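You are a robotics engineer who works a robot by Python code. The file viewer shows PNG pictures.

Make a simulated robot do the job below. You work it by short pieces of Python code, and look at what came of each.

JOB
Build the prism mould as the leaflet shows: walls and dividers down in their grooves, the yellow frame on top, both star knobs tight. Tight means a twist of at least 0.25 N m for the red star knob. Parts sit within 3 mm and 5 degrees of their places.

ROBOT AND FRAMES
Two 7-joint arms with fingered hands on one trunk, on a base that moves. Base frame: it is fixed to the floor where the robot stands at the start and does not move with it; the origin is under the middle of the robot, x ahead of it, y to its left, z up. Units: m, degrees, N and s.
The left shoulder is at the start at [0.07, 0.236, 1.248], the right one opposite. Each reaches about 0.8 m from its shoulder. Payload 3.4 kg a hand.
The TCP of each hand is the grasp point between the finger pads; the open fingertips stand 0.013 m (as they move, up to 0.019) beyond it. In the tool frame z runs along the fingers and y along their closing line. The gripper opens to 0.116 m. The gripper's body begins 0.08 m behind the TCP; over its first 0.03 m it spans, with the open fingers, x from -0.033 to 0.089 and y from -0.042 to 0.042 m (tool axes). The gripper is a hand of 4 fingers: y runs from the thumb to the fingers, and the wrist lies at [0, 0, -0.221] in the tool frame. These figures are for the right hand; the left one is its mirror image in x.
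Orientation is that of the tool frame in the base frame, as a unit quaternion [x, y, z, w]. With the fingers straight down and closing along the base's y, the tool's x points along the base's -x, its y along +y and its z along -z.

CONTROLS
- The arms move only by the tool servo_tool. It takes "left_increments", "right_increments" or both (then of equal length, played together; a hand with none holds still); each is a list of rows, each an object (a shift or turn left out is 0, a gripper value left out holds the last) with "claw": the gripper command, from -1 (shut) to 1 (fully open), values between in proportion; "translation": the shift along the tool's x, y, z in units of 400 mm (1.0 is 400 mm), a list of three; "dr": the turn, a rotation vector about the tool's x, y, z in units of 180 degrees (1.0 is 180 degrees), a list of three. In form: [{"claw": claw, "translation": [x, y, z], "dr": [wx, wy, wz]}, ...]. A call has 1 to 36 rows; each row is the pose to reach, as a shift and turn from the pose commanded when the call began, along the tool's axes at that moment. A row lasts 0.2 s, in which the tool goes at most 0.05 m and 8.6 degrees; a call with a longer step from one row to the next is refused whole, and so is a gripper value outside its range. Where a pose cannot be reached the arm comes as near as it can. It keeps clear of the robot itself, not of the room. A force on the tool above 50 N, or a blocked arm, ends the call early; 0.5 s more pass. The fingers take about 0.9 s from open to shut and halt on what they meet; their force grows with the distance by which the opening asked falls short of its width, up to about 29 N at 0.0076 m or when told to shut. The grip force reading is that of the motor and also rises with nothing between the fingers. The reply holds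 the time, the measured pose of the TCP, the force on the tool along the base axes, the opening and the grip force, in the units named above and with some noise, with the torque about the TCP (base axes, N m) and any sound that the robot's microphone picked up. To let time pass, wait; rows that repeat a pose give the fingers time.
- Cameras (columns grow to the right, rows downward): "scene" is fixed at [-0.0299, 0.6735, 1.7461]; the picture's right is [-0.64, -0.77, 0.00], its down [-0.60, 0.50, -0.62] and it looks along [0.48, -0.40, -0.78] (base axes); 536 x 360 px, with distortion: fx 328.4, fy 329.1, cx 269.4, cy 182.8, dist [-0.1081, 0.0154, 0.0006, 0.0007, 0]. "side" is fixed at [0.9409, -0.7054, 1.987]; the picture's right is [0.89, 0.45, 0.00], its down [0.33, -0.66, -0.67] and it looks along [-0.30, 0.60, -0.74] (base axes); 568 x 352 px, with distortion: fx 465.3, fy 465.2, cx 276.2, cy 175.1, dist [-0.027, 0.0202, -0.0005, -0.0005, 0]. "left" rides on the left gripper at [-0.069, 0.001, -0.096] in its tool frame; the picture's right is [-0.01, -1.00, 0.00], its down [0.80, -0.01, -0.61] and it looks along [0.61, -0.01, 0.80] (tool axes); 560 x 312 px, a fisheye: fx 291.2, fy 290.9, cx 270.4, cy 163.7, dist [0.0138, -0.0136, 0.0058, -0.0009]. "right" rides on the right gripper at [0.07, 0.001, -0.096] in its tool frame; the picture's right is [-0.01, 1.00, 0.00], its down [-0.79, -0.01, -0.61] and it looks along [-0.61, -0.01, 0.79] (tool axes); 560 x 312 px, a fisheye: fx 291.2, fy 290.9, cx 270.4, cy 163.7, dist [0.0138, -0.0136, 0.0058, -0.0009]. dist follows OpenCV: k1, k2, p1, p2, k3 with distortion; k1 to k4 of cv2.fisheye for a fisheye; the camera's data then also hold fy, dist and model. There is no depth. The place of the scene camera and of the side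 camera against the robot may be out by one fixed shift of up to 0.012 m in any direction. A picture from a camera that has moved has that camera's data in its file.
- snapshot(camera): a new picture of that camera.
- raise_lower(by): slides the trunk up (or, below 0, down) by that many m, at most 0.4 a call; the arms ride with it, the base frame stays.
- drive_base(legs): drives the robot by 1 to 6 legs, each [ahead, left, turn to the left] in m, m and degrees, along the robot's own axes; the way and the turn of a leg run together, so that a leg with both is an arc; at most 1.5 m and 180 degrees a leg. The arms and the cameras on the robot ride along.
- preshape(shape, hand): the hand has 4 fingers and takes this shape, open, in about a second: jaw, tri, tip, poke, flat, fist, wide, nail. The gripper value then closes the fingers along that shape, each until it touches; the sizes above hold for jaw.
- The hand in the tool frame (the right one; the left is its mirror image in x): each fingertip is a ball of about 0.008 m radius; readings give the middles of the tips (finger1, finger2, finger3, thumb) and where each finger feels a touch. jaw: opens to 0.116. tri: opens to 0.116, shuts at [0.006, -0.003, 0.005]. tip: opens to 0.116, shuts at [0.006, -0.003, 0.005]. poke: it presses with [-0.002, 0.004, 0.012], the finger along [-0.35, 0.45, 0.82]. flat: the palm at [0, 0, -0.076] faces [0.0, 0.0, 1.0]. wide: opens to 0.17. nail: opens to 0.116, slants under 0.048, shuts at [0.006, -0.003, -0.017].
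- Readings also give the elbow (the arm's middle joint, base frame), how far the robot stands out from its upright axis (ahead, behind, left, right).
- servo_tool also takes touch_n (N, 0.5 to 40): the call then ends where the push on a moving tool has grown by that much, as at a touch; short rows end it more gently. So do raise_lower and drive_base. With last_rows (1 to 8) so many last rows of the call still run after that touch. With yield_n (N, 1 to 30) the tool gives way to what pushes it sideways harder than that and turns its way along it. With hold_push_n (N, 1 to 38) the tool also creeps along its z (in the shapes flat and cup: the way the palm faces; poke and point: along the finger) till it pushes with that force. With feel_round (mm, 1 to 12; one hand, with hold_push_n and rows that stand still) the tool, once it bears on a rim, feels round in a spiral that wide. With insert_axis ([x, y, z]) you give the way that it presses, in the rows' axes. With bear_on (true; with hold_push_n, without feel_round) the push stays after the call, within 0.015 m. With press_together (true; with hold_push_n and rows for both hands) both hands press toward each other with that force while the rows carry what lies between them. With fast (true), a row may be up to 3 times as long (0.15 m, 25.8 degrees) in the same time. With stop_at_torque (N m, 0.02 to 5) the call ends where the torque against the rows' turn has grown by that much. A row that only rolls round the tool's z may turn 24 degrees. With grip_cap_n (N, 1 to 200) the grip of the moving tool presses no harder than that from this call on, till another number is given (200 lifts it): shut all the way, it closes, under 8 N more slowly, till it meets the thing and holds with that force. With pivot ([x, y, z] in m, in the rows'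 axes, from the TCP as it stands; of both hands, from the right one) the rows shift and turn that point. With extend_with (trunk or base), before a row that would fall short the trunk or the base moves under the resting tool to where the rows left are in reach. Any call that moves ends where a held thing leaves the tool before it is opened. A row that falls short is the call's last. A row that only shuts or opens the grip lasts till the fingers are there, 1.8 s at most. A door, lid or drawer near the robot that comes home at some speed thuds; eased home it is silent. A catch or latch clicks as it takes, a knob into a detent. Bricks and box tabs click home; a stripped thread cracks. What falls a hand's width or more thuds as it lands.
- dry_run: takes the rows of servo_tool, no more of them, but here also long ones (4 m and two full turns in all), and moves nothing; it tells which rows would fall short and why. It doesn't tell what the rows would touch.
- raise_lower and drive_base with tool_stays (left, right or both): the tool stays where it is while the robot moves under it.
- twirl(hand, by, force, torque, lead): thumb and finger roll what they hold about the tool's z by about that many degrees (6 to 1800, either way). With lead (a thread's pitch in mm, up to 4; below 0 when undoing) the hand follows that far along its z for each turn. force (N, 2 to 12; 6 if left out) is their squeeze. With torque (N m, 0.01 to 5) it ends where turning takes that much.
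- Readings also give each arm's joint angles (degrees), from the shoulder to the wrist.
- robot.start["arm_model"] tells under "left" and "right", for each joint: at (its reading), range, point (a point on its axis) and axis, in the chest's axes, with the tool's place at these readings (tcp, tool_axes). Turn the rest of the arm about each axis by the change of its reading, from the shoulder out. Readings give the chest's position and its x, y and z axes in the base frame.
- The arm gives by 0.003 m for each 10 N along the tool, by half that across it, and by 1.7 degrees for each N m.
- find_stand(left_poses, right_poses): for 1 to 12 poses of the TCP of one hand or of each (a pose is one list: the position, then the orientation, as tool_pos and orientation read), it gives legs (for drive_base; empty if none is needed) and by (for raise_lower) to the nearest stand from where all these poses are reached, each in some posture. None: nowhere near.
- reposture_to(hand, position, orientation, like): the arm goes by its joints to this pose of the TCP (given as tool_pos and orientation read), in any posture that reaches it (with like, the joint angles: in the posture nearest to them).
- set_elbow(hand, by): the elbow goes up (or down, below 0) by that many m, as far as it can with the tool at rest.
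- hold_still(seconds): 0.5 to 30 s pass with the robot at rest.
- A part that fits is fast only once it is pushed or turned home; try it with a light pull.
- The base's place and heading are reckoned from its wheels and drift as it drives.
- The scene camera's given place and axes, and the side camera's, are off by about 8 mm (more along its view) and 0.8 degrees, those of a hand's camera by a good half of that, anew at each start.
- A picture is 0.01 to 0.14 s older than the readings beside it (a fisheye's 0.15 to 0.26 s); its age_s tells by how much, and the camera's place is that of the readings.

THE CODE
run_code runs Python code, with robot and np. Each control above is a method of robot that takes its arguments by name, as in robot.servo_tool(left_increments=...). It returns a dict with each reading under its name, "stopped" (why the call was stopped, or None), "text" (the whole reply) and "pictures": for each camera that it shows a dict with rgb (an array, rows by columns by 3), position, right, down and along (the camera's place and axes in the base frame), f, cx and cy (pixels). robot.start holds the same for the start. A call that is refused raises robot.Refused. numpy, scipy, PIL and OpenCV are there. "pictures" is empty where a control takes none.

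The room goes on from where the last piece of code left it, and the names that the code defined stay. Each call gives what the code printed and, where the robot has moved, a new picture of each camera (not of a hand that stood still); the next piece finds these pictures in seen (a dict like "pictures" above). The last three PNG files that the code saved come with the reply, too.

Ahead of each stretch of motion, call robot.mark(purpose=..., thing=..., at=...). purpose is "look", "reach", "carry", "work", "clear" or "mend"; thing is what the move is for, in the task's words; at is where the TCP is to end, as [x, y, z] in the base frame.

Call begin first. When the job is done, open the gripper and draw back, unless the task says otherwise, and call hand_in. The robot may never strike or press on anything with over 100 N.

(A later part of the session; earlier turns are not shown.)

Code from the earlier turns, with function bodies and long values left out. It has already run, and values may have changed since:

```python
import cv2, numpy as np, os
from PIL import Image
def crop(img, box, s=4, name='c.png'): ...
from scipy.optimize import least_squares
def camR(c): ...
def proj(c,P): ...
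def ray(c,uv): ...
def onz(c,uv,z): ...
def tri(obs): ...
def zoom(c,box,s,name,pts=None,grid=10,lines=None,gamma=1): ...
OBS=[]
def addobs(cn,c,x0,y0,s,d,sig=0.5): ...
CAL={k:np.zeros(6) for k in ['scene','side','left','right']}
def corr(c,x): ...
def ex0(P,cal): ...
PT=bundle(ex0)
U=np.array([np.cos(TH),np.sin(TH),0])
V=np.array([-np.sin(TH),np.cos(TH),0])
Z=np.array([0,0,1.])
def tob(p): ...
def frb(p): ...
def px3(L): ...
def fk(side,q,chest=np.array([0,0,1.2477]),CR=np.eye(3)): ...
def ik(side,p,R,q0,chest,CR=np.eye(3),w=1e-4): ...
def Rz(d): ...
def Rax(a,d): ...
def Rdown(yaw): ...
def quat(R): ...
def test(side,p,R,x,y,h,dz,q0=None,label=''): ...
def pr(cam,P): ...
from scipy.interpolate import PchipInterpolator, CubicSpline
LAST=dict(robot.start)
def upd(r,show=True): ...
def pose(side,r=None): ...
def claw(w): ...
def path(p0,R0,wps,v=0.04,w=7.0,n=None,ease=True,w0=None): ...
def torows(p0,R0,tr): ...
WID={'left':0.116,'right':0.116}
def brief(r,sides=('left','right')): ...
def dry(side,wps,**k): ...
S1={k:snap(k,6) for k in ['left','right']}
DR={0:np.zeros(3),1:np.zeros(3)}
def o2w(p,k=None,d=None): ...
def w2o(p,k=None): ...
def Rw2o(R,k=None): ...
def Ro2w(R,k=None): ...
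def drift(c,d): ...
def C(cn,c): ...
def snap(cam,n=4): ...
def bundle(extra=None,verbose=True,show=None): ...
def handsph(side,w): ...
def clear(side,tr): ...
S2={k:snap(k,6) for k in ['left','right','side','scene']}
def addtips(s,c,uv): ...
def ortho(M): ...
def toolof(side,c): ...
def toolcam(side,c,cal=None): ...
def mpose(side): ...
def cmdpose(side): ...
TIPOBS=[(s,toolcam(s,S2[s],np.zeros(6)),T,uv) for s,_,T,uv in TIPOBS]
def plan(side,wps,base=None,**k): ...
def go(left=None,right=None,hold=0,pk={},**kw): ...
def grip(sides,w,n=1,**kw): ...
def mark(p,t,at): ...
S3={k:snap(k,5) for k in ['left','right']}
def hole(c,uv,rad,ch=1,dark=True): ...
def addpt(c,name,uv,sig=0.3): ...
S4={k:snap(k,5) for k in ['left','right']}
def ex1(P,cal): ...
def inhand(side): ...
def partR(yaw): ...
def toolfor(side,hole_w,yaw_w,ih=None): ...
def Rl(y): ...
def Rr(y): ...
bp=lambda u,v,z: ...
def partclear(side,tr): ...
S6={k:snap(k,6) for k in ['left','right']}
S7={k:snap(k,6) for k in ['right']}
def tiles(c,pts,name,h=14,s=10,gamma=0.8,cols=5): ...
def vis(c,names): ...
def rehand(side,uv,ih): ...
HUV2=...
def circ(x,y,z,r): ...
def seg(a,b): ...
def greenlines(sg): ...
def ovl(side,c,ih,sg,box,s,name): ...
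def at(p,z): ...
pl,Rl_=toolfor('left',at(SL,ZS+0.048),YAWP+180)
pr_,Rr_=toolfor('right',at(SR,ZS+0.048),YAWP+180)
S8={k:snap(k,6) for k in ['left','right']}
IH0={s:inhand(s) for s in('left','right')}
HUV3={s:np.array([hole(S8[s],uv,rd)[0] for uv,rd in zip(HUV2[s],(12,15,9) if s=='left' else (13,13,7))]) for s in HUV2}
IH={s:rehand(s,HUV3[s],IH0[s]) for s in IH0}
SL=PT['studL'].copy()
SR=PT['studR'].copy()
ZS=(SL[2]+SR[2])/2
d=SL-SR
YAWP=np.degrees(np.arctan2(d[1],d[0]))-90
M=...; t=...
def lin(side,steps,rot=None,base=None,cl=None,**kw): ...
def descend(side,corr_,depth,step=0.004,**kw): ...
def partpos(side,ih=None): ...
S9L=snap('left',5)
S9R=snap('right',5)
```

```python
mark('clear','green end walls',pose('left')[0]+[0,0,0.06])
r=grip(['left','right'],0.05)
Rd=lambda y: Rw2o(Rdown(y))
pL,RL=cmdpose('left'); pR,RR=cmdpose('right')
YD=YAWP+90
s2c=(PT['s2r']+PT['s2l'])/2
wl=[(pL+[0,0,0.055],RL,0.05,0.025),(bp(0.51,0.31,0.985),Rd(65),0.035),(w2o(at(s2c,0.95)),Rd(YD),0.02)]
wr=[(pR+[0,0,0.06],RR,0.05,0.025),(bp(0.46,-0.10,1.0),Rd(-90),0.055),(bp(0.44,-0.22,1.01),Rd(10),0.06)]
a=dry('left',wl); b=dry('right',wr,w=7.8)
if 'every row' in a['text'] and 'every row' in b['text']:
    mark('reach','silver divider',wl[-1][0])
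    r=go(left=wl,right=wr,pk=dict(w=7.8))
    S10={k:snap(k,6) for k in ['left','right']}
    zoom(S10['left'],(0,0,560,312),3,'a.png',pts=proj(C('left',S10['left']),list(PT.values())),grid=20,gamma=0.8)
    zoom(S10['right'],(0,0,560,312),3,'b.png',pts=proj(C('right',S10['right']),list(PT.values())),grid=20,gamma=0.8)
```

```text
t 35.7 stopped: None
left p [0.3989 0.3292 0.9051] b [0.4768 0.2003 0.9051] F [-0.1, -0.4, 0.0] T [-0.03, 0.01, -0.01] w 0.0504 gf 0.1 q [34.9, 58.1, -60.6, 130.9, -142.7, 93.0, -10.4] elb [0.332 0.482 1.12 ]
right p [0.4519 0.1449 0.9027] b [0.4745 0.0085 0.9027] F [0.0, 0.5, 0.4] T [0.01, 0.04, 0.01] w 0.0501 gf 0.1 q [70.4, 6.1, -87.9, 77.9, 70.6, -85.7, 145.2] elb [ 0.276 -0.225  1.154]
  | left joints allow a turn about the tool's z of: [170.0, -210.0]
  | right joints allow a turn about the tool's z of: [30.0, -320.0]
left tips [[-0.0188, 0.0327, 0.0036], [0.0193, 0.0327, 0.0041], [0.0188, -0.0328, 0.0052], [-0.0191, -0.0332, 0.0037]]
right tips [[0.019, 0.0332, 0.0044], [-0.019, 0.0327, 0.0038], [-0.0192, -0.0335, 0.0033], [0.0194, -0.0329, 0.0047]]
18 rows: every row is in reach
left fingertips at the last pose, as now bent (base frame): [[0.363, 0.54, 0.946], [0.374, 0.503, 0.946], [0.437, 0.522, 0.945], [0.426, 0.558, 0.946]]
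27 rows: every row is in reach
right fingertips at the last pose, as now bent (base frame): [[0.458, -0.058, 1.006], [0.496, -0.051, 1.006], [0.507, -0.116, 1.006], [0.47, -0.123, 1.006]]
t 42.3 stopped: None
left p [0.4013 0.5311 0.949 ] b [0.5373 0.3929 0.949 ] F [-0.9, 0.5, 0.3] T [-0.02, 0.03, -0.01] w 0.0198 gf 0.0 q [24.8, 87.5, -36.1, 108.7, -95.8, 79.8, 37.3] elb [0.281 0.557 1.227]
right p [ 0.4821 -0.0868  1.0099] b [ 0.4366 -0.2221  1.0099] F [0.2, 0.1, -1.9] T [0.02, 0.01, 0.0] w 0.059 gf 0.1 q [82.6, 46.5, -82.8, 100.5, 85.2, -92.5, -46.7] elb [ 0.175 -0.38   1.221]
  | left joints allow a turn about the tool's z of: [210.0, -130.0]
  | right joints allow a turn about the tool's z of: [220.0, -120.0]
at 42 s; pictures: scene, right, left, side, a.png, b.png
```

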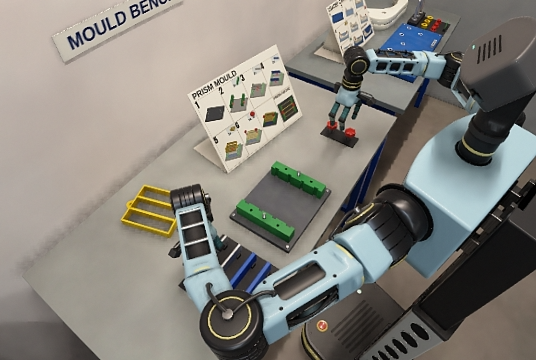

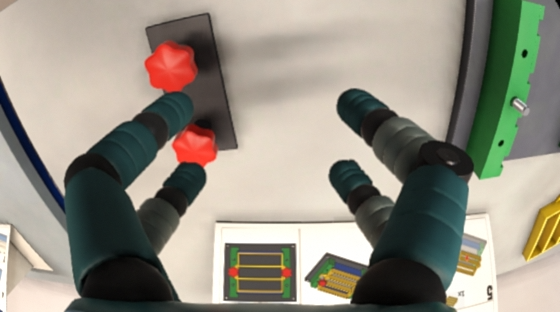

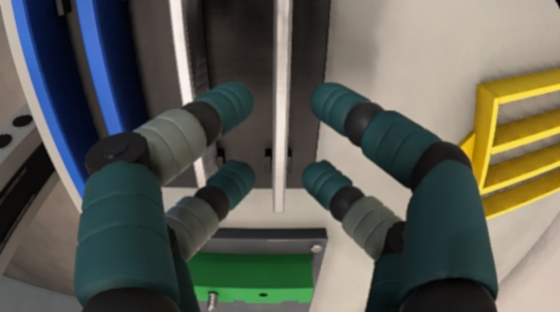

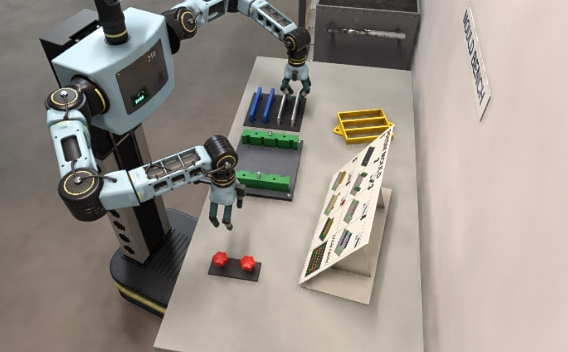

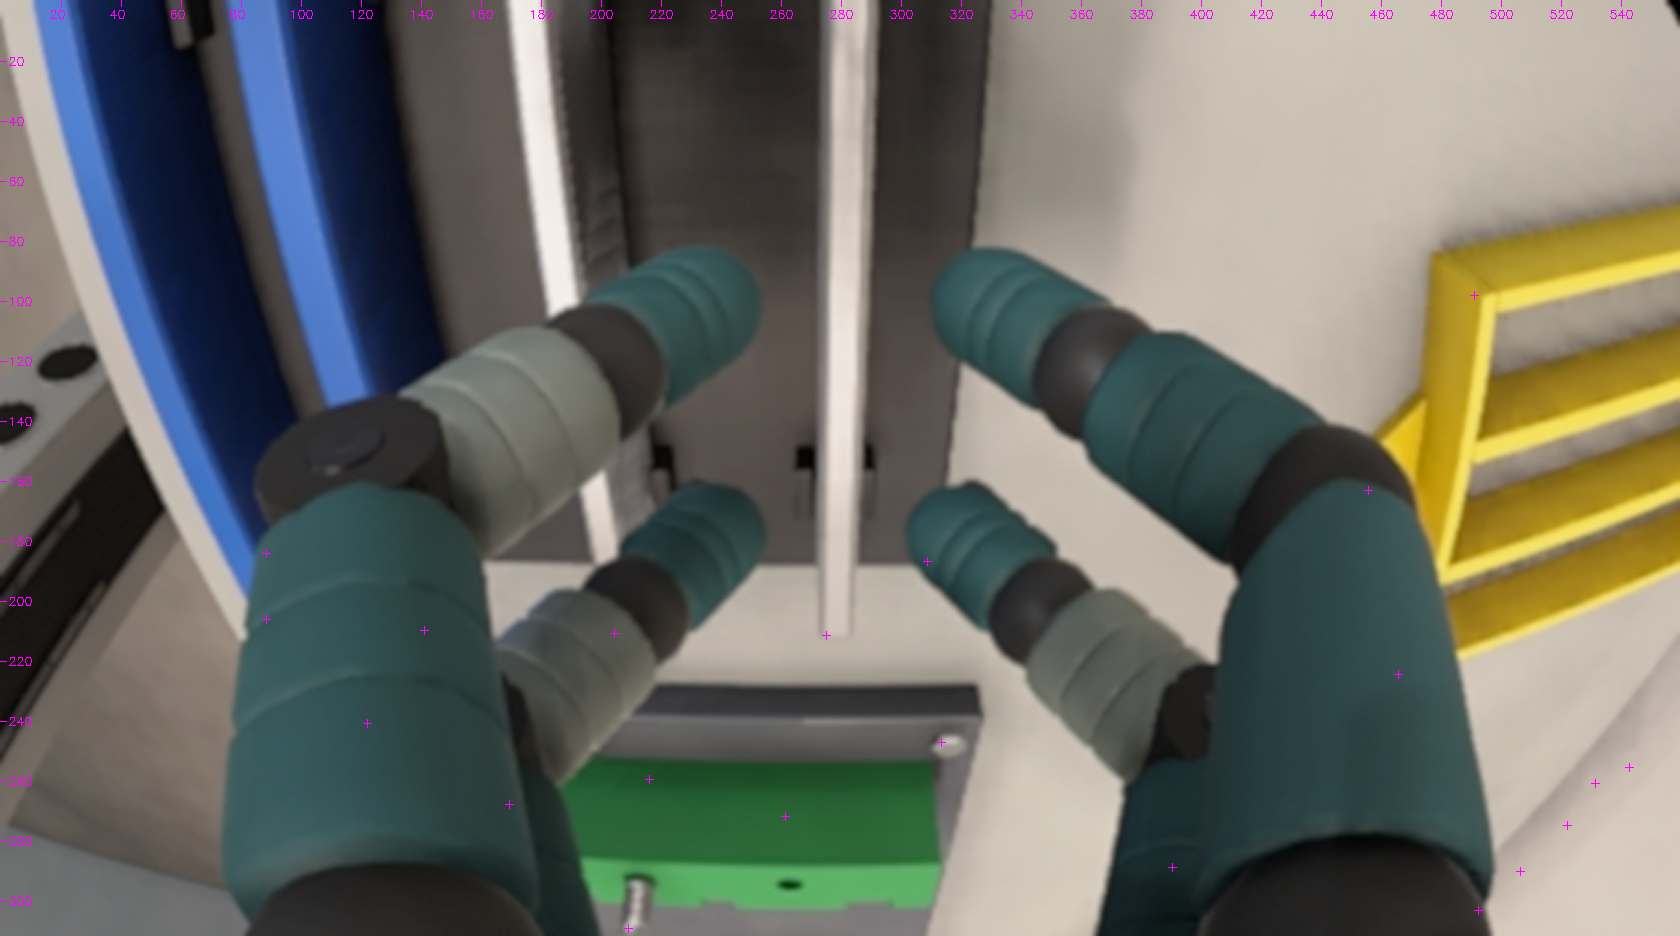

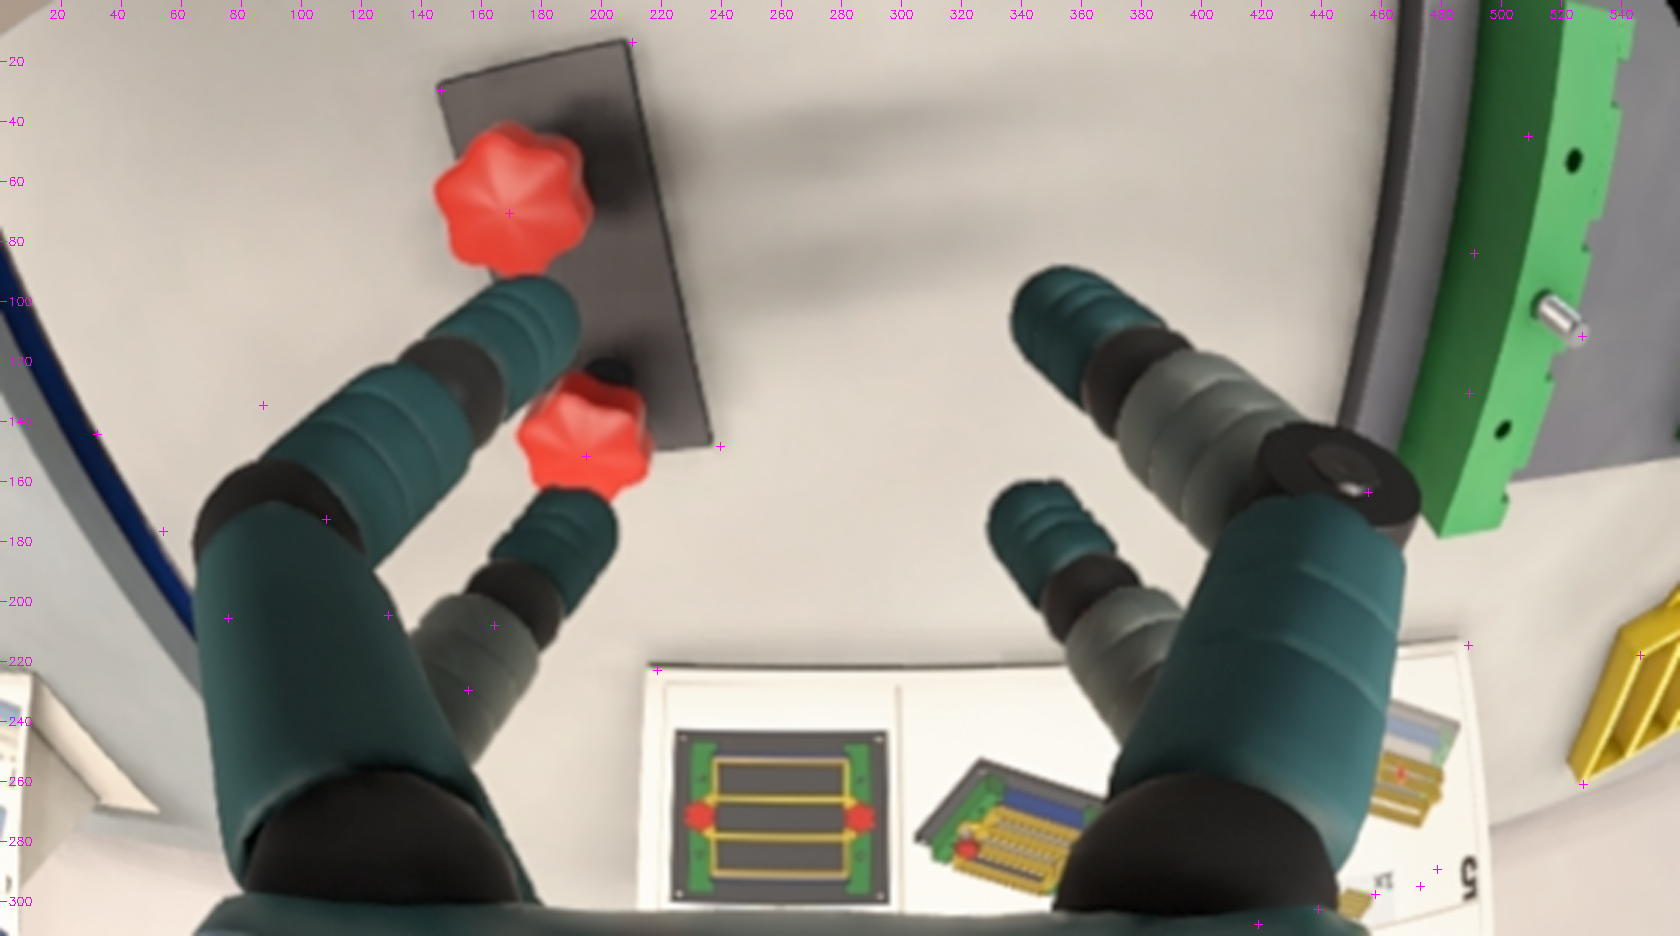

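```python
print(tob(o2w(toolof('left',S10['left'])[0])),tob(s2c),LAST['left_fingertips'])
addobs('left',S10['left'],0,0,3,dict(s2r=(837,636),sc_fl=(948,747),fr_nl=(1486,292),studL=(633,930)),0.5)
addobs('right',S10['right'],0,0,3,dict(tr_nr=(436,84),tr_nl=(627,40),tr_fl=(713,445),kn_n=(510,207),kn_f=(583,449),studR=(1579,334)),0.6)
bundle(ex1,show=('stud','pin','s2','s1','kn','sc_fl','fr_nl'))
for k,S in (('left',S10['left']),('right',S10['right']),('l8',S8['left']),('r8',S8['right'])): print(k,S['sh'][:3]*1000,np.degrees(S['sh'][3:]))
for s,tc,T,uv in TIPOBS: print(s,(proj(corr(tc,CAL[s]),T)-uv).T)
```

```text
[0.5378 0.3974 0.9508] [0.537  0.3961 0.9054] [[-0.0188, 0.0183, 0.0048], [0.0186, 0.0175, 0.0046], [0.0193, -0.0179, 0.0043], [-0.0188, -0.0195, 0.0048]]
scene [  6.4815 -10.7947  14.5272] [-0.0681 -0.3525 -0.5473]
side [-1.1127  5.7643 -1.2574] [0.5255 0.0354 0.3326]
left [-3.4503  0.9161  4.7511] [-0.6358 -0.2734  0.4103]
right [ 1.7594  3.7551 -6.4737] [-0.2061 -0.0084  0.1897]
drift 1 [0.993  2.8141] 0.17118453256671687
drift 2 [1.2962 3.1324] 0.2775114275476685
sc_fl [0.5761 0.2299 0.8793] [('si', 0.4), ('sc', 0.3), ('le', 0.4), ('le', 0.5)]
studR [0.4762 0.0078 0.9353] [('si', 0.4), ('ri', 0.2), ('sc', 0.4), ('ri', 0.1), ('ri', 0.1)]
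studRb [0.4766 0.0073 0.8755] [('si', 0.2), ('ri', 0.2), ('ri', 0.1)]
studL [0.4769 0.2057 0.9349] [('si', 0.4), ('ri', 0.6), ('le', 0.4), ('le', 0.4)]
studLb [0.4773 0.2055 0.8776] [('si', 0.4), ('ri', 0.2)]
pin_nr [0.4281 0.0082 0.8913] [('si', 0.2), ('ri', 0.4), ('sc', 0.3), ('le', 0.1), ('le', 0.3), ('le', 0.9)]
pin_fr [0.5243 0.0073 0.8915] [('si', 0.2), ('ri', 0.5), ('sc', 0.1), ('le', 0.5), ('le', 0.1), ('ri', 0.1), ('le', 0.4)]
pin_nl [0.4288 0.2061 0.8912] [('si', 0.2), ('ri', 0.7), ('le', 0.3), ('le', 0.2), ('le', 0.1), ('ri', 0.2), ('ri', 0.2)]
pin_fl [0.5251 0.2053 0.8913] [('si', 0.1), ('le', 0.2), ('le', 0.1), ('ri', 0.0)]
s1r [0.4873 0.312  0.9049] [('si', 0.2), ('ri', 0.3), ('sc', 1.0), ('le', 0.4), ('le', 0.3), ('le', 0.4)]
s1l [0.4878 0.4812 0.9049] [('si', 0.2), ('sc', 0.1), ('le', 0.3), ('le', 0.4), ('le', 0.1)]
s2r [0.5379 0.3119 0.9051] [('si', 0.2), ('ri', 0.1), ('sc', 0.6), ('le', 0.5), ('le', 0.2), ('le', 0.4), ('le', 0.5)]
s2l [0.538  0.4808 0.905 ] [('si', 0.0), ('sc', 0.1), ('le', 0.6), ('le', 0.4), ('le', 0.3)]
fr_nl [0.6932 0.3992 0.8859] [('ri', 0.6), ('sc', 0.3), ('si', 0.2), ('ri', 0.5), ('le', 0.8), ('le', 0.6)]
kn_n [ 0.4275 -0.2936  0.9067] [('si', 0.3), ('sc', 0.4), ('ri', 0.5), ('ri', 0.5), ('ri', 0.6)]
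kn_f [ 0.5034 -0.2937  0.907 ] [('si', 0.7), ('sc', 0.4), ('ri', 0.3), ('ri', 0.4), ('ri', 0.3), ('ri', 1.1), ('ri', 0.9)]
left [-0.4277 -0.0263  0.4619] [ 0.0287 -0.1386 -0.0047]
right [ 0.2436  0.2047 -0.0159] [-0.0333  0.11   -0.0296]
l8 [-0.3833  0.0673 -0.1056] [-0.0272 -0.0179  0.0254]
r8 [-0.0488 -0.3268 -0.0914] [ 0.0887 -0.0331 -0.0281]
left [[-0.2199 -0.25    1.2793  2.8299]
 [ 1.2209  0.5646  1.2271  1.8959]]
right [[-0.0499 -1.2942  0.3264 -0.7415]
 [-0.3728 -0.1932 -1.2844 -1.2759]]
at 42 s; pictures: none, as the robot has not moved
```

```python
s2c=(PT['s2r']+PT['s2l'])/2
pg=w2o(at(s2c,0.897)+0.0006*U-0.0005*V)
mark('reach','silver divider',pg)
r=go(left=[(pg,Rd(YD),None,0.014)])
S11=snap('left',5)
r=grip(['left'],0.0)
S12=snap('left',5)
a=zoom(S11,(200,0,360,312),4,None,pts=proj(C('left',S11),list(PT.values())),grid=20,gamma=0.8); b=zoom(S12,(200,0,360,312),4,None,pts=proj(C('left',S12),list(PT.values())),grid=20,gamma=0.8)
Image.fromarray(np.hstack([a,b])).save('a.png'); print(tob(o2w(toolof('left',S12)[0])))
```

```text
t 43.9 stopped: None
left p [0.4013 0.5306 0.896 ] b [0.5372 0.3924 0.896 ] F [0.1, -0.5, 0.3] T [0.0, -0.02, -0.02] w 0.0198 gf 0.1 q [21.7, 82.4, -39.2, 104.9, -101.5, 75.1, 37.1] elb [0.288 0.548 1.2  ]
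  | left joints allow a turn about the tool's z of: [210.0, -130.0]
t 45.4 stopped: None
left p [0.4014 0.5307 0.8955] b [0.5373 0.3925 0.8955] F [0.9, 0.4, 0.1] T [0.02, -0.01, -0.06] w 0.0042 gf 28.6 q [21.6, 82.5, -39.2, 104.9, -101.6, 74.9, 37.0] elb [0.287 0.549 1.202]
  | left_touch: [[-0.019, 0.0049, 0.0043], [0.0189, 0.0031, 0.0038], [0.0187, -0.0042, 0.0043], [-0.0184, -0.0036, 0.0039]]
  | left joints allow a turn about the tool's z of: [210.0, -130.0]
left tips [[-0.0192, 0.0082, 0.0042], [0.0189, 0.0093, 0.0039], [0.0184, -0.0085, 0.0041], [-0.0184, -0.008, 0.0048]]
[0.5384 0.3956 0.8966]
at 45 s; pictures: scene, left, side, a.png
```

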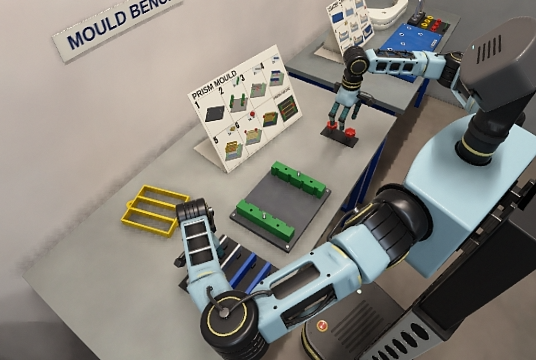

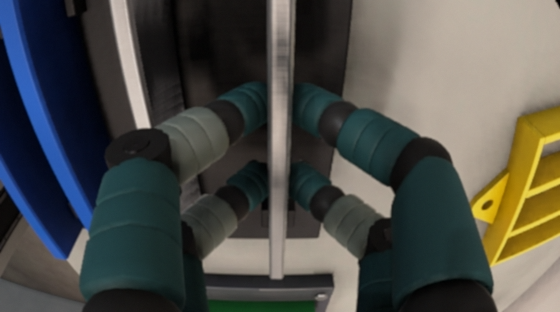

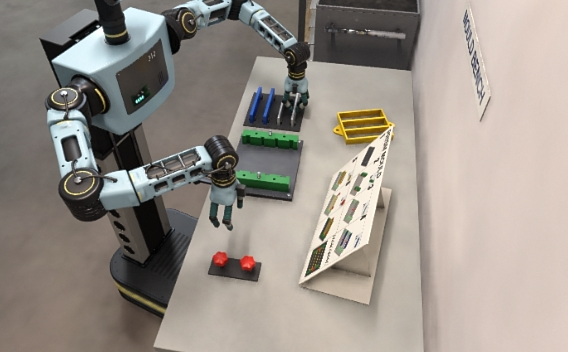

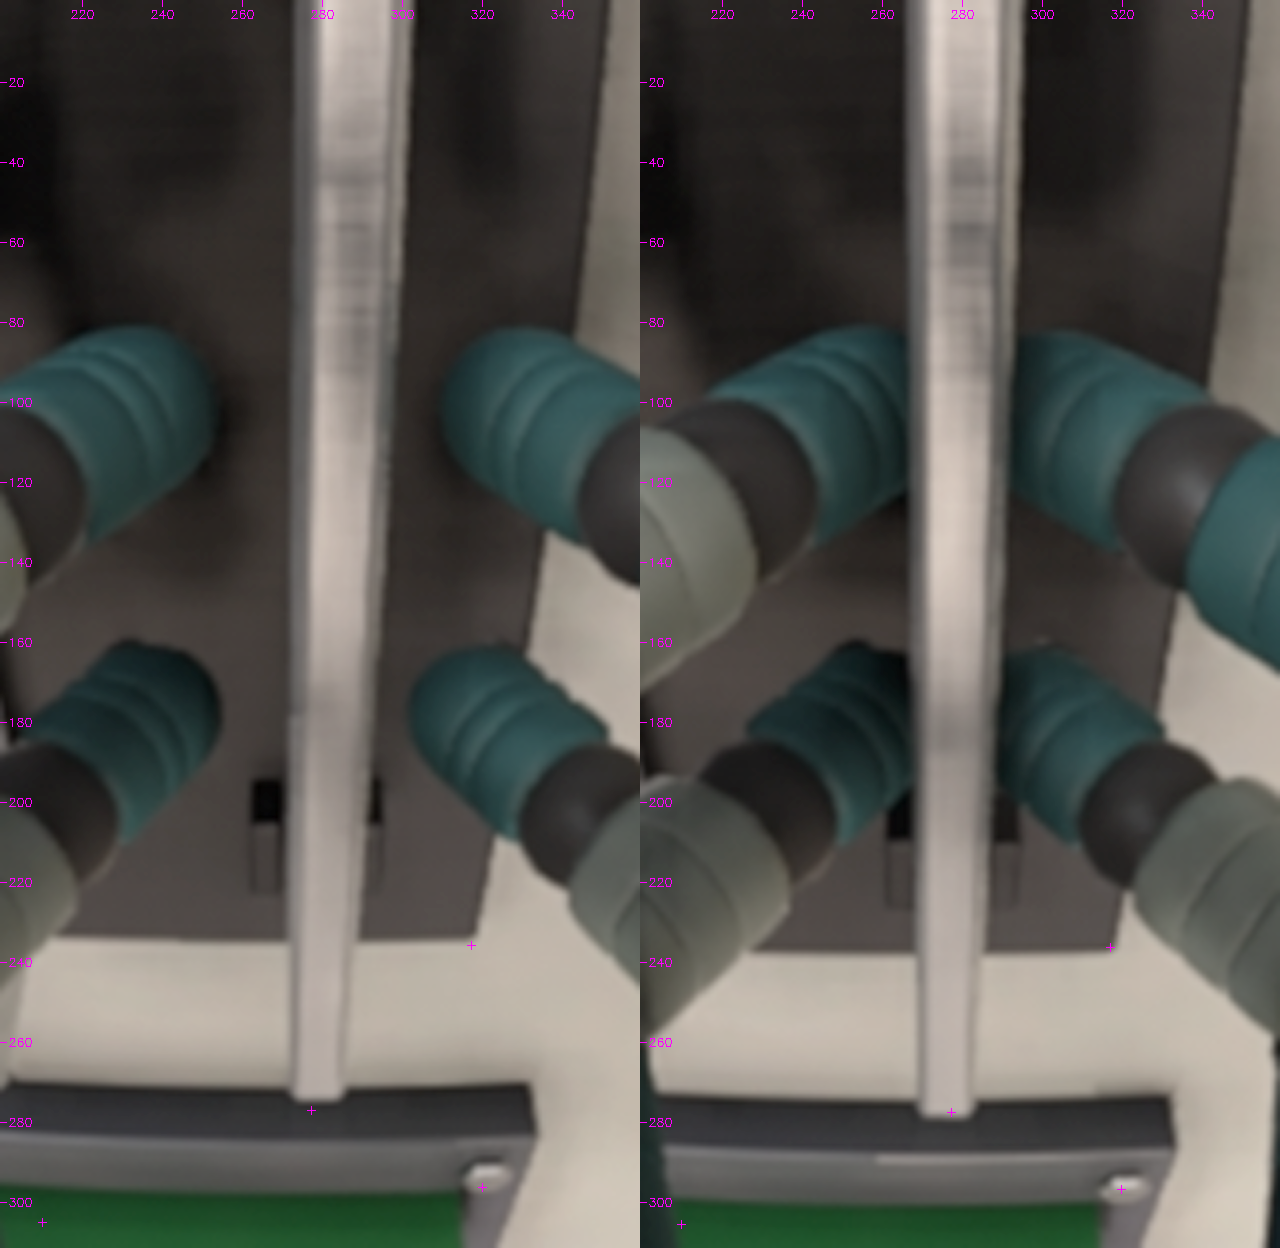

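```python
S13=snap('left',5); S13R=snap('right',5)
def shift(a,b,box):
    x0,y0,x1,y1=box; f=lambda c:cv2.cvtColor(c['rgb'][y0:y1,x0:x1],cv2.COLOR_RGB2GRAY).astype(np.float32)
    Wm=np.eye(2,3,dtype=np.float32); _,Wm=cv2.findTransformECC(f(a),f(b),Wm,cv2.MOTION_TRANSLATION,(3,100,1e-6),None,3); return Wm[:,2]
print(shift(S12,S13,(290,225,345,305)),S12['position'],S13['position'],S12['age_s'],S13['age_s'])
print(shift(S10['right'],S13R,(140,10,240,90)),S10['right']['position'],S13R['position'])
r=robot.snapshot(camera='left'); print(r['taken'])
zoom(S13,(0,0,560,312),3,'a.png',pts=proj(C('left',S13),list(PT.values())),grid=20,gamma=0.8);
```

```text
[-0.0029  0.0008] [0.3814 0.5975 0.9927] [0.3814 0.5975 0.9927] 0.223 0.223
[-0.452  -0.5754] [ 0.4131 -0.0992  1.1048] [ 0.4136 -0.0991  1.1046]
at 45 s; pictures: a.png
```

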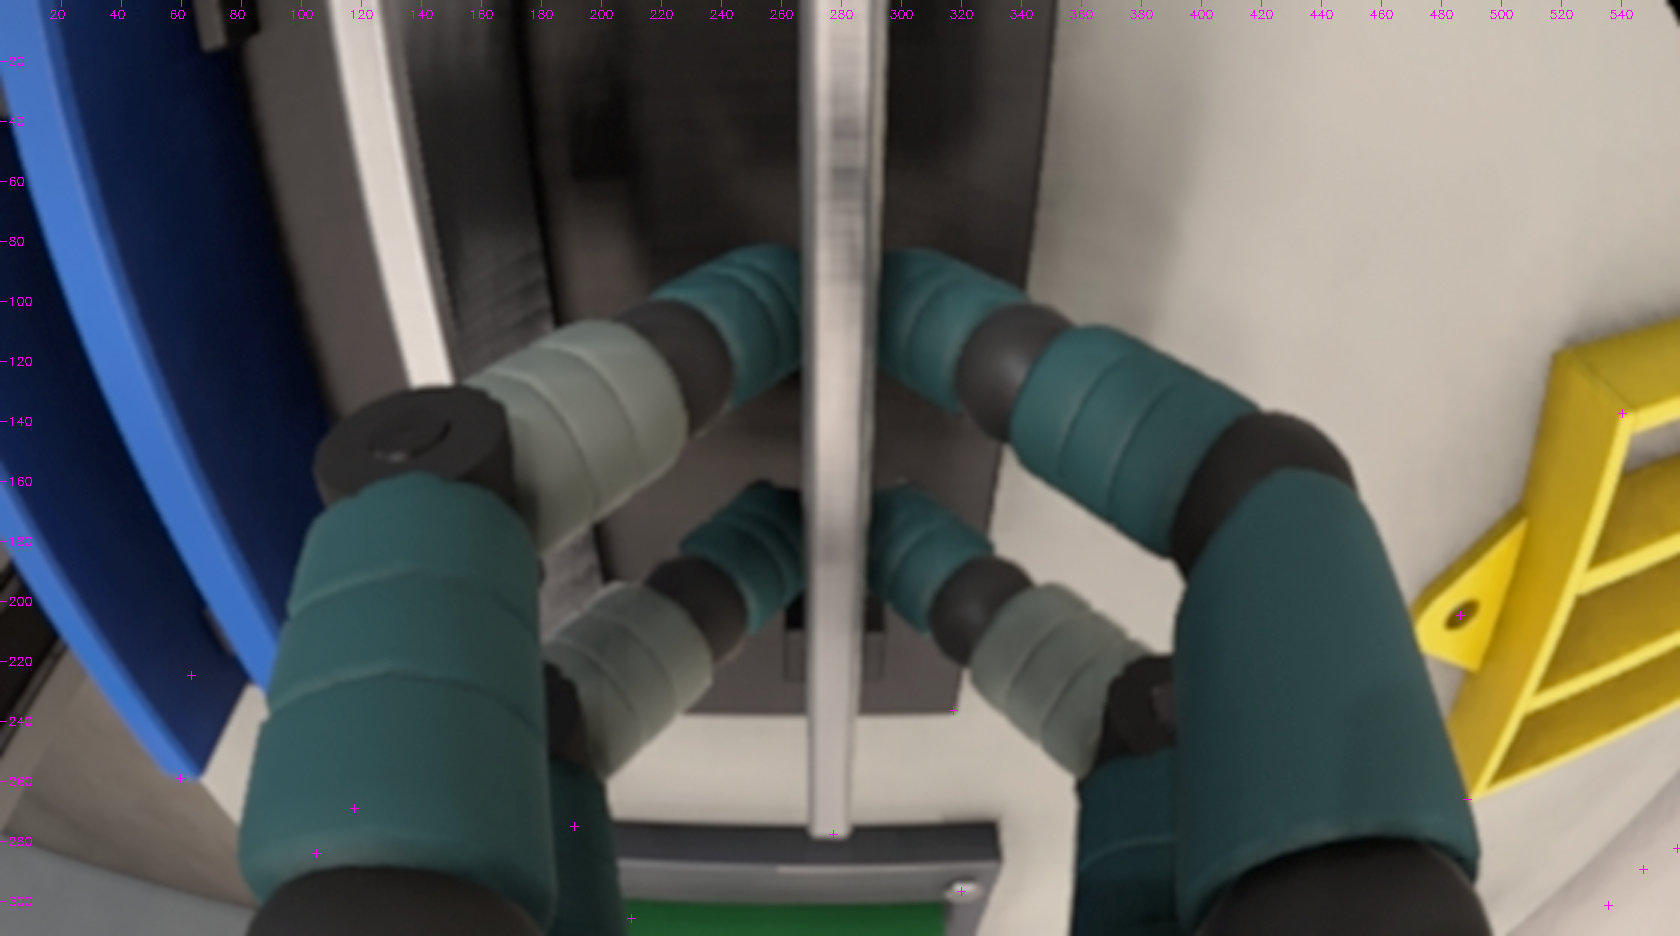

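```python
import inspect
for c in (S2['left'],S2['right'],S3['left'],S3['right'],S6['left'],S7['right'],S8['left'],S8['right'],S10['left'],S10['right'],S1['left'],S1['right']): c['stale']=True
def bundle(extra=None,verbose=True,show=None):
    from collections import Counter
    cnt=Counter(o[2] for o in OBS); names=[n for n in cnt if cnt[n]>=2]
    idx={n:i for i,n in enumerate(names)}
    P=np.array([PT[n] if n in PT else tri([(C(o[0],o[1]),o[3]) for o in OBS if o[2]==n])[0] for n in names])
    groups={}
    for o in OBS:
        if o[2] in idx: groups.setdefault(id(o[1]),[]).append(o)
    G=[(g[0][0],g[0][1],np.array([idx[o[2]] for o in g]),np.array([o[3] for o in g]),np.array([o[4] for o in g])) for g in groups.values()]
    cams=list(CAL); hg=[i for i,g in enumerate(G) if g[0] in('left','right')]; ks=[k for k in DR if k]
    st=np.array([2.5 if G[i][1].get('stale') else 1. for i in hg])[:,None]
    n1=24+6*len(hg); n2=n1+3*len(ks)
    def unpack(x):
        d={0:np.zeros(3)}; d.update({k:x[n1+3*i:n1+3*i+3] for i,k in enumerate(ks)})
        return {k:x[6*i:6*i+6] for i,k in enumerate(cams)},x[24:n1].reshape(-1,6),d,x[n2:].reshape(-1,3)
    cache={}
    def res(x):
        cal,sh,d,Pp=unpack(x); r=[]
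        for i,(cn,c,ii,uv,sg) in enumerate(G):
            xx=cal[cn]+(sh[hg.index(i)] if i in hg else 0); dd=d[c.get('stand',0)] if i in hg else d[0]
            key=(i,xx.tobytes(),dd.tobytes(),Pp[ii].tobytes())
            if key not in cache:
                c2=corr(c,xx)
                if i in hg: c2=drift(c2,dd)
                cache[key]=((proj(c2,Pp[ii])-uv)/sg[:,None]).ravel()
            r.append(cache[key])
        for k in cams:
            sp,sr=(0.009,0.6) if k in('scene','side') else (0.003,0.35)
            r.append(cal[k][:3]/sp); r.append(cal[k][3:]/np.radians(sr))
        r.append((sh[:,:3]/0.0004/st).ravel()); r.append((sh[:,3:]/np.radians(0.08)/st**.7).ravel())
        for k in ks: r.append(d[k]/np.array([0.01,0.01,0.02]))
        if extra: r.append(np.array(extra({n:Pp[i] for n,i in idx.items()},cal)))
        return np.concatenate(r)
    x0=np.concatenate([CAL[k] for k in cams]+[G[i][1].get('sh',np.zeros(6)) for i in hg]+[DR[k] for k in ks]+[P.ravel()])
    s=least_squares(res,x0,loss='soft_l1',f_scale=2,x_scale=0.01,max_nfev=10)
    cal,sh,d,Pp=unpack(s.x)
    for k in cams: CAL[k]=cal[k].copy()
    for k in ks: DR[k]=d[k].copy()
    for j,i in enumerate(hg): G[i][1]['sh']=sh[j].copy()
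    PT.update({n:Pp[i] for n,i in idx.items()})
    if verbose:
        for k in cams: print(k,CAL[k][:3]*1000,np.degrees(CAL[k][3:]))
        for k in ks: print('drift',k,DR[k][:2]*1000,np.degrees(DR[k][2]))
        for n in names:
            e=[(o[0][:2],round(float(np.linalg.norm(proj(C(o[0],o[1]),PT[n])[0]-o[3])),1)) for o in OBS if o[2]==n]
            if (show and n.startswith(show)) or max(a[1] for a in e)>1.2: print(n,tob(PT[n]),e)
addobs('left',S13,0,0,3,dict(rk_fr=(956,713),sc_fl=(963,890),ear_n=(1462,614),b1r=(181,777),fr_nl=(1621,412)),0.5)
addobs('right',S13R,0,0,3,dict(tr_nr=(434.6,82.3),tr_nl=(625.6,38.3),tr_fl=(711.6,443.3),kn_n=(508.6,205.3),kn_f=(581.6,447.3),studR=(1577.6,332.3)),0.7)
q,ax=hole(S9L,(264,182),14,ch=1,dark=True); print(q,ax,proj(C('left',S9L),PT['studL']))
zoom(S9L,(220,130,330,220),10,'a.png',pts=[q],gamma=0.6)
q2,ax=hole(S9R,(274.5,206),13,ch=1,dark=False); print(q2,ax,proj(C('right',S9R),PT['studR']))
zoom(S9R,(220,145,330,235),10,'b.png',pts=[q2],gamma=0.6)
bundle(ex1,show=('stud','pin','s2','s1','b1','b2'))
```

```text
[263.3057 182.5201] [25.7891 27.0013] [[264.1287 184.2071]]
[274.1998 207.7031] [28.1209 30.5342] [[269.7205 211.3195]]
scene [ 6.2457 -9.447  14.7695] [ 0.008  -0.3423 -0.5002]
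side [-1.8228  5.3347 -1.6171] [0.4976 0.0682 0.3495]
left [-3.326   1.4719  4.6629] [-0.4845 -0.2974  0.4292]
right [ 1.7624  3.6054 -6.7593] [-0.2433  0.006   0.1999]
drift 1 [1.3221 2.5234] 0.16006362264599688
drift 2 [1.3127 3.2994] 0.3144182238530143
studR [0.4763 0.0076 0.935 ] [('si', 0.4), ('ri', 0.2), ('sc', 0.4), ('ri', 0.1), ('ri', 0.1), ('ri', 0.3)]
studRb [0.4767 0.0071 0.8752] [('si', 0.1), ('ri', 0.2), ('ri', 0.1)]
studL [0.4772 0.2056 0.9344] [('si', 0.4), ('ri', 0.5), ('le', 0.6), ('le', 0.4)]
studLb [0.4776 0.2055 0.8772] [('si', 0.4), ('ri', 0.2)]
pin_nr [0.4282 0.008  0.8908] [('si', 0.2), ('ri', 0.5), ('sc', 0.3), ('le', 0.4), ('le', 0.2), ('le', 0.7)]
pin_fr [0.5244 0.0071 0.8911] [('si', 0.2), ('ri', 0.4), ('sc', 0.1), ('le', 0.5), ('le', 0.1), ('ri', 0.1), ('le', 0.5)]
pin_nl [0.4291 0.206  0.8907] [('si', 0.3), ('ri', 0.6), ('le', 0.2), ('le', 0.2), ('le', 0.1), ('ri', 0.3), ('ri', 0.3)]
pin_fl [0.5254 0.2052 0.891 ] [('si', 0.2), ('le', 0.1), ('le', 0.1), ('ri', 0.1)]
b1r [0.3877 0.3119 0.9048] [('si', 0.2), ('ri', 0.1), ('le', 0.1), ('le', 0.1)]
b1l [0.3893 0.4817 0.9048] [('si', 0.4), ('sc', 0.3), ('le', 0.3)]
b2r [0.4375 0.3109 0.9049] [('si', 0.8), ('ri', 0.7), ('le', 0.5)]
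b2l [0.4394 0.4812 0.9047] [('si', 0.1), ('sc', 0.2), ('le', 0.1)]
s1r [0.4876 0.312  0.9046] [('si', 0.3), ('ri', 0.3), ('sc', 1.0), ('le', 0.3), ('le', 0.4), ('le', 0.3)]
s1l [0.4882 0.4811 0.9046] [('si', 0.2), ('sc', 0.1), ('le', 0.2), ('le', 0.4), ('le', 0.1)]
s2r [0.5381 0.3118 0.9049] [('si', 0.2), ('ri', 0.1), ('sc', 0.6), ('le', 0.5), ('le', 0.1), ('le', 0.2), ('le', 0.3)]
s2l [0.5384 0.4807 0.9047] [('si', 0.0), ('sc', 0.1), ('le', 0.5), ('le', 0.4), ('le', 0.2)]
at 45 s; pictures: a.png, b.png
```

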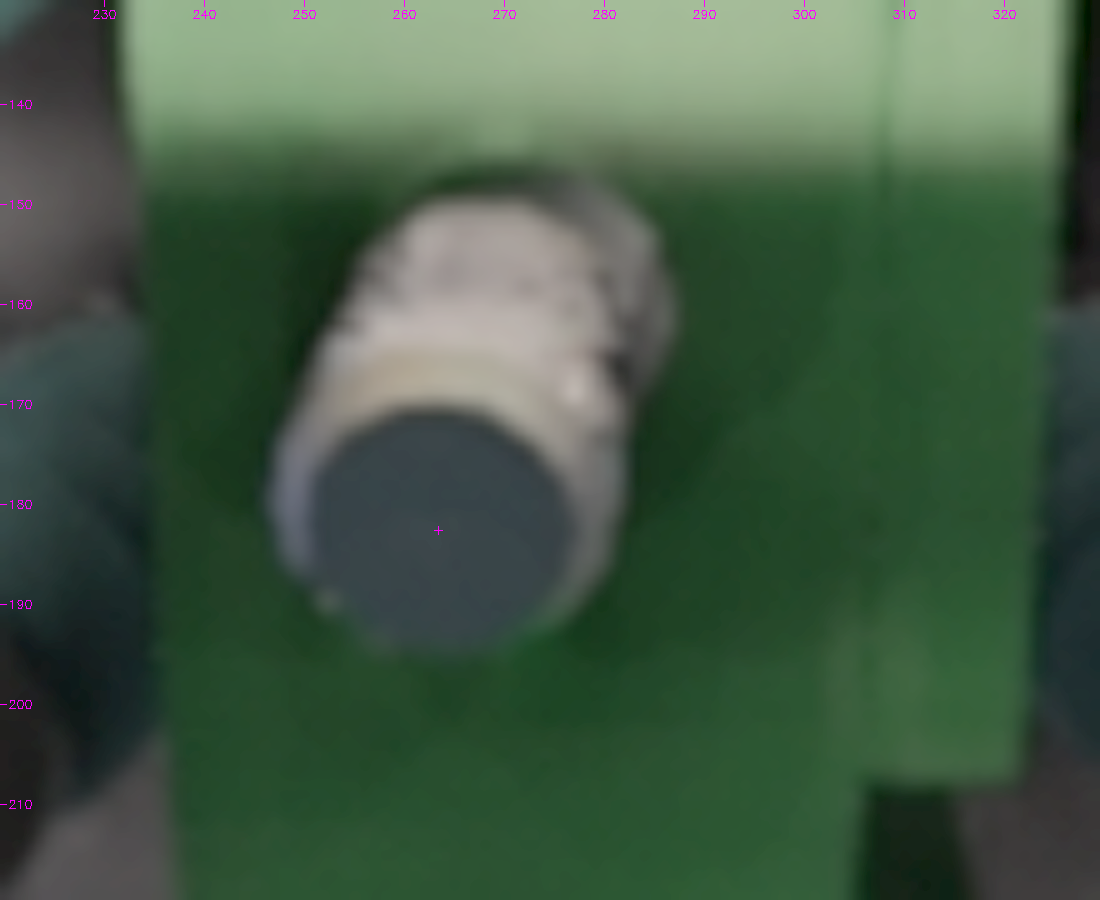

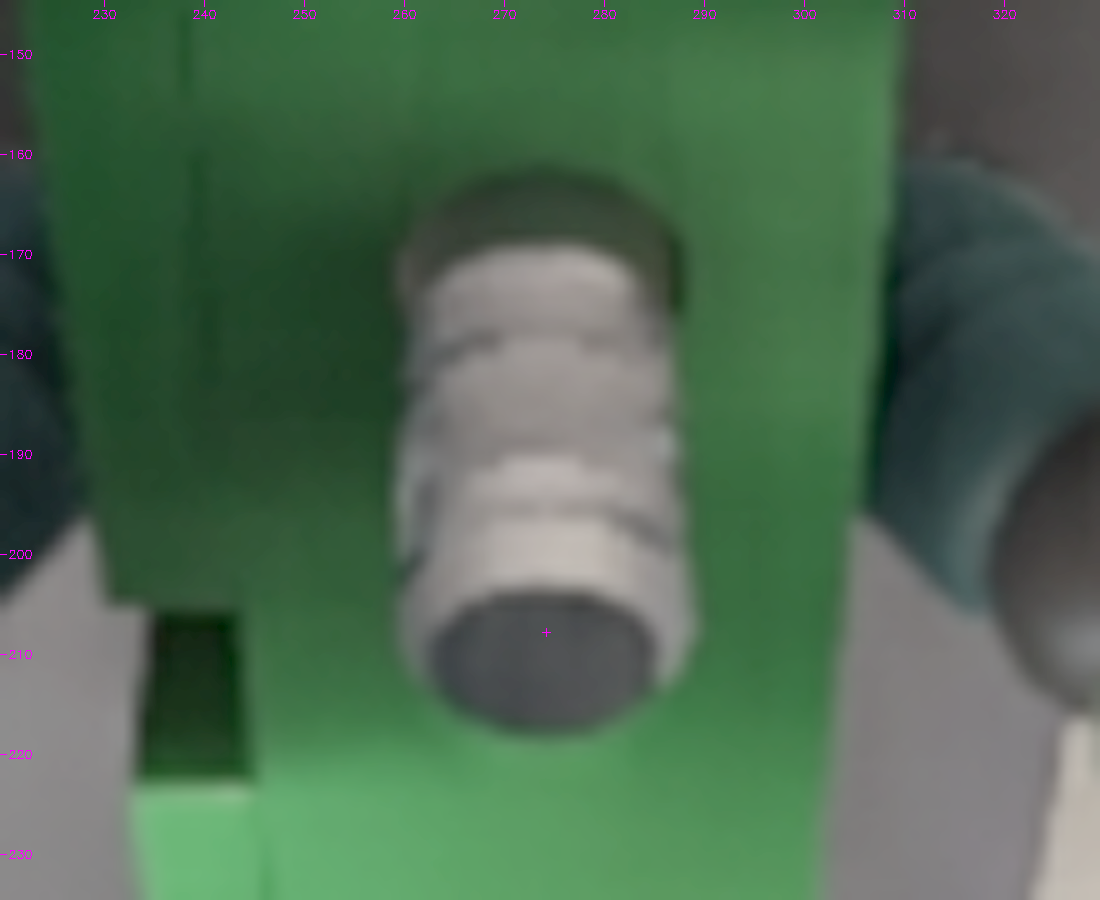

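```python
addpt(S9L,'studL',(263.6,182.7),0.6); addpt(S9R,'studR',(273.9,210.8),0.6)
bundle(ex1,show=('stud','s2'))
def onpart(side,uv,ih):
    t,M=ih; tc=toolcam(side,S4[side]); r=ray(tc,uv); n=M[:,2]; h=tc['position']+r*(((t-tc['position'])@n)/(r@n))[:,None]; return (h-t)@M
IH0={s:inhand(s) for s in('left','right')}; IH={s:rehand(s,HUV3[s],IH0[s]) for s in IH0}
print(onpart('left',px3([(930,227),(979,228),(930,331),(976,332),(915,625),(961,624),(913,703),(952,703),(899,902),(937,901),(694,300)]),IH['left'])*1000)
print(onpart('right',px3([(705,309),(653,309),(711,398),(666,398),(733,617),(694,616),(737,670),(700,670),(750,801),(721,800),(754,840),(727,840),(733,874),(887,874)]),IH['right'])*1000)
```

```text
scene [ 6.1283 -9.6599 14.3974] [-0.0008 -0.3343 -0.4994]
side [-2.0037  5.6685 -2.0032] [0.5059 0.0751 0.3511]
left [-3.2074  1.3856  4.6147] [-0.4956 -0.3094  0.4265]
right [ 1.4863  3.6377 -6.7871] [-0.2357  0.0178  0.2043]
drift 1 [1.4384 2.6087] 0.14602831233676053
drift 2 [1.365  3.3837] 0.30503772414149555
studR [0.4763 0.0073 0.935 ] [('si', 0.4), ('ri', 0.1), ('sc', 0.4), ('ri', 0.1), ('ri', 0.2), ('ri', 0.3), ('ri', 0.3)]
studRb [0.4767 0.0069 0.8752] [('si', 0.1), ('ri', 0.2), ('ri', 0.1)]
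studL [0.4772 0.2056 0.9345] [('si', 0.4), ('ri', 0.6), ('le', 0.5), ('le', 0.4), ('le', 0.2)]
studLb [0.4776 0.2055 0.8771] [('si', 0.4), ('ri', 0.2)]
s2r [0.5382 0.3119 0.9049] [('si', 0.2), ('ri', 0.1), ('sc', 0.6), ('le', 0.5), ('le', 0.1), ('le', 0.2), ('le', 0.3)]
s2l [0.5385 0.4808 0.9046] [('si', 0.0), ('sc', 0.1), ('le', 0.5), ('le', 0.4), ('le', 0.2)]
left spacing [0.0479 0.0481]
right spacing [0.0487 0.0489]
[[-29.572   13.246    0.    ]
 [-29.6225  18.5845   0.    ]
 [-18.0504  13.4569  -0.    ]
 [-18.0928  18.5656   0.    ]
 [ 17.9895  12.9743  -0.    ]
 [ 17.6526  18.642   -0.    ]
 [ 29.3435  13.252   -0.    ]
 [ 29.1519  18.2795  -0.    ]
 [ 65.5876  13.1845   0.    ]
 [ 65.0754  18.8703  -0.    ]
 [-21.3228 -13.0514   0.    ]]
[[-29.8024 -13.3798   0.    ]
 [-29.9928 -19.2491   0.    ]
 [-18.1469 -13.5013   0.    ]
 [-18.2647 -18.8896   0.    ]
 [ 18.5642 -13.2249   0.    ]
 [ 18.3693 -18.882    0.    ]
 [ 30.2569 -13.4282  -0.    ]
 [ 30.3031 -19.1572   0.    ]
 [ 67.8559 -13.6749   0.    ]
 [ 67.6204 -19.0483   0.    ]
 [ 82.6321 -13.7997   0.    ]
 [ 82.7714 -19.1815   0.    ]
 [ 97.6619 -19.1533   0.    ]
 [ 98.1707  13.4486  -0.    ]]
at 45 s; pictures: none, as the robot has not moved
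```

```python
def edges_row(c,v,u0,u1,ch=None,hw=3):
    g=c['rgb'][v-hw:v+hw+1,u0:u1].astype(float); g=g.mean(2) if ch is None else ch(g); g=g.mean(0)
    x=np.arange(u0,u1); xs=np.arange(u0,u1-1,0.05); gi=CubicSpline(x,g)(xs,1); return xs[gi.argmax()],xs[gi.argmin()]
def plate_inhand(c,centre_w,rows,end_uv=None,L=0.169):
    """rows: list of (u,v) on the centre line of the top face"""
    p,R=toolof('left',c); zt=centre_w[2]
    h=w2o(onz(C('left',c),rows,zt)); e=np.linalg.svd(h-h.mean(0))[2][0]; e=e*np.sign(e@(h[-1]-h[0])); e[2]=0
    cw=w2o(centre_w); cen=h.mean(0)+e*((cw-h.mean(0))@e)
    if end_uv is not None:
        he=w2o(onz(C('left',c),[end_uv],zt))[0]; print('end from centre',(he-cen)@e)
    M=np.array([e,np.cross(Z,e),Z]).T
    return R.T@(cen-p),R.T@M
s2c=(PT['s2r']+PT['s2l'])/2
IHd=plate_inhand(S13,s2c,[(280.7,10),(280.2,60),(276.6,250),(276.0,275)],(276,278.7)); print(IHd)
MC=(PT['studL']+PT['studR'])/2; d=PT['studL']-PT['studR']; YAWP=np.degrees(np.arctan2(d[1],d[0]))-90; EU=Rz(YAWP)[:,0]; EV=Rz(YAWP)[:,1]; print(tob(MC),YAWP)
ZG=0.9162
pt,Rt=toolfor('left',at(MC+0.024*EU,ZG+0.049),YAWP-90,IHd)
pL,RL=cmdpose('left')
wl=[(pL+[0,0,0.02],RL,None,0.012),(pL+[0,0,0.065]-0.012*V,RL,None,0.025),(at(pt+0.17*V+0.012*U,0.975),Rt),(at(pt+0.03*V,0.968),Rt),(pt,Rt,None,0.02)]
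a=dry('left',wl+[(pt-[0,0,0.05],Rt)])
if 'every row' in a['text']:
    mark('carry','silver divider to the far middle grooves',pt)
    r=go(left=wl,hold=2)
    S14=snap('left',5)
```

```text
end from centre 0.08599101721136629
(array([-0.0005,  0.0012, -0.0081]), array([[ 1.    , -0.0007,  0.0028],
       [-0.0007, -1.    , -0.001 ],
       [ 0.0028,  0.001 , -1.    ]]))
[0.4767 0.1065 0.9347] 16.486412853139214
15 rows: every row is in reach
left fingertips at the last pose, as now bent (base frame): [[0.435, 0.258, 0.903], [0.446, 0.222, 0.903], [0.462, 0.227, 0.903], [0.451, 0.263, 0.903]]
t 49.5 stopped: None
left p [0.4479 0.2426 0.9559] b [0.4988 0.1032 0.9559] F [-0.5, -0.4, -2.4] T [0.01, -0.01, 0.02] w 0.0043 gf 28.6 q [55.1, 38.4, -61.0, 107.0, -114.5, 102.2, 75.7] elb [0.401 0.391 1.124]
  | left_touch: [[-0.0193, 0.0052, 0.0043], [0.0192, 0.0037, 0.0035], [0.0193, -0.0041, 0.0033], [-0.0192, -0.0029, 0.0032]]
  | left joints allow a turn about the tool's z of: [250.0, -100.0]
at 50 s; pictures: scene, left, side
```

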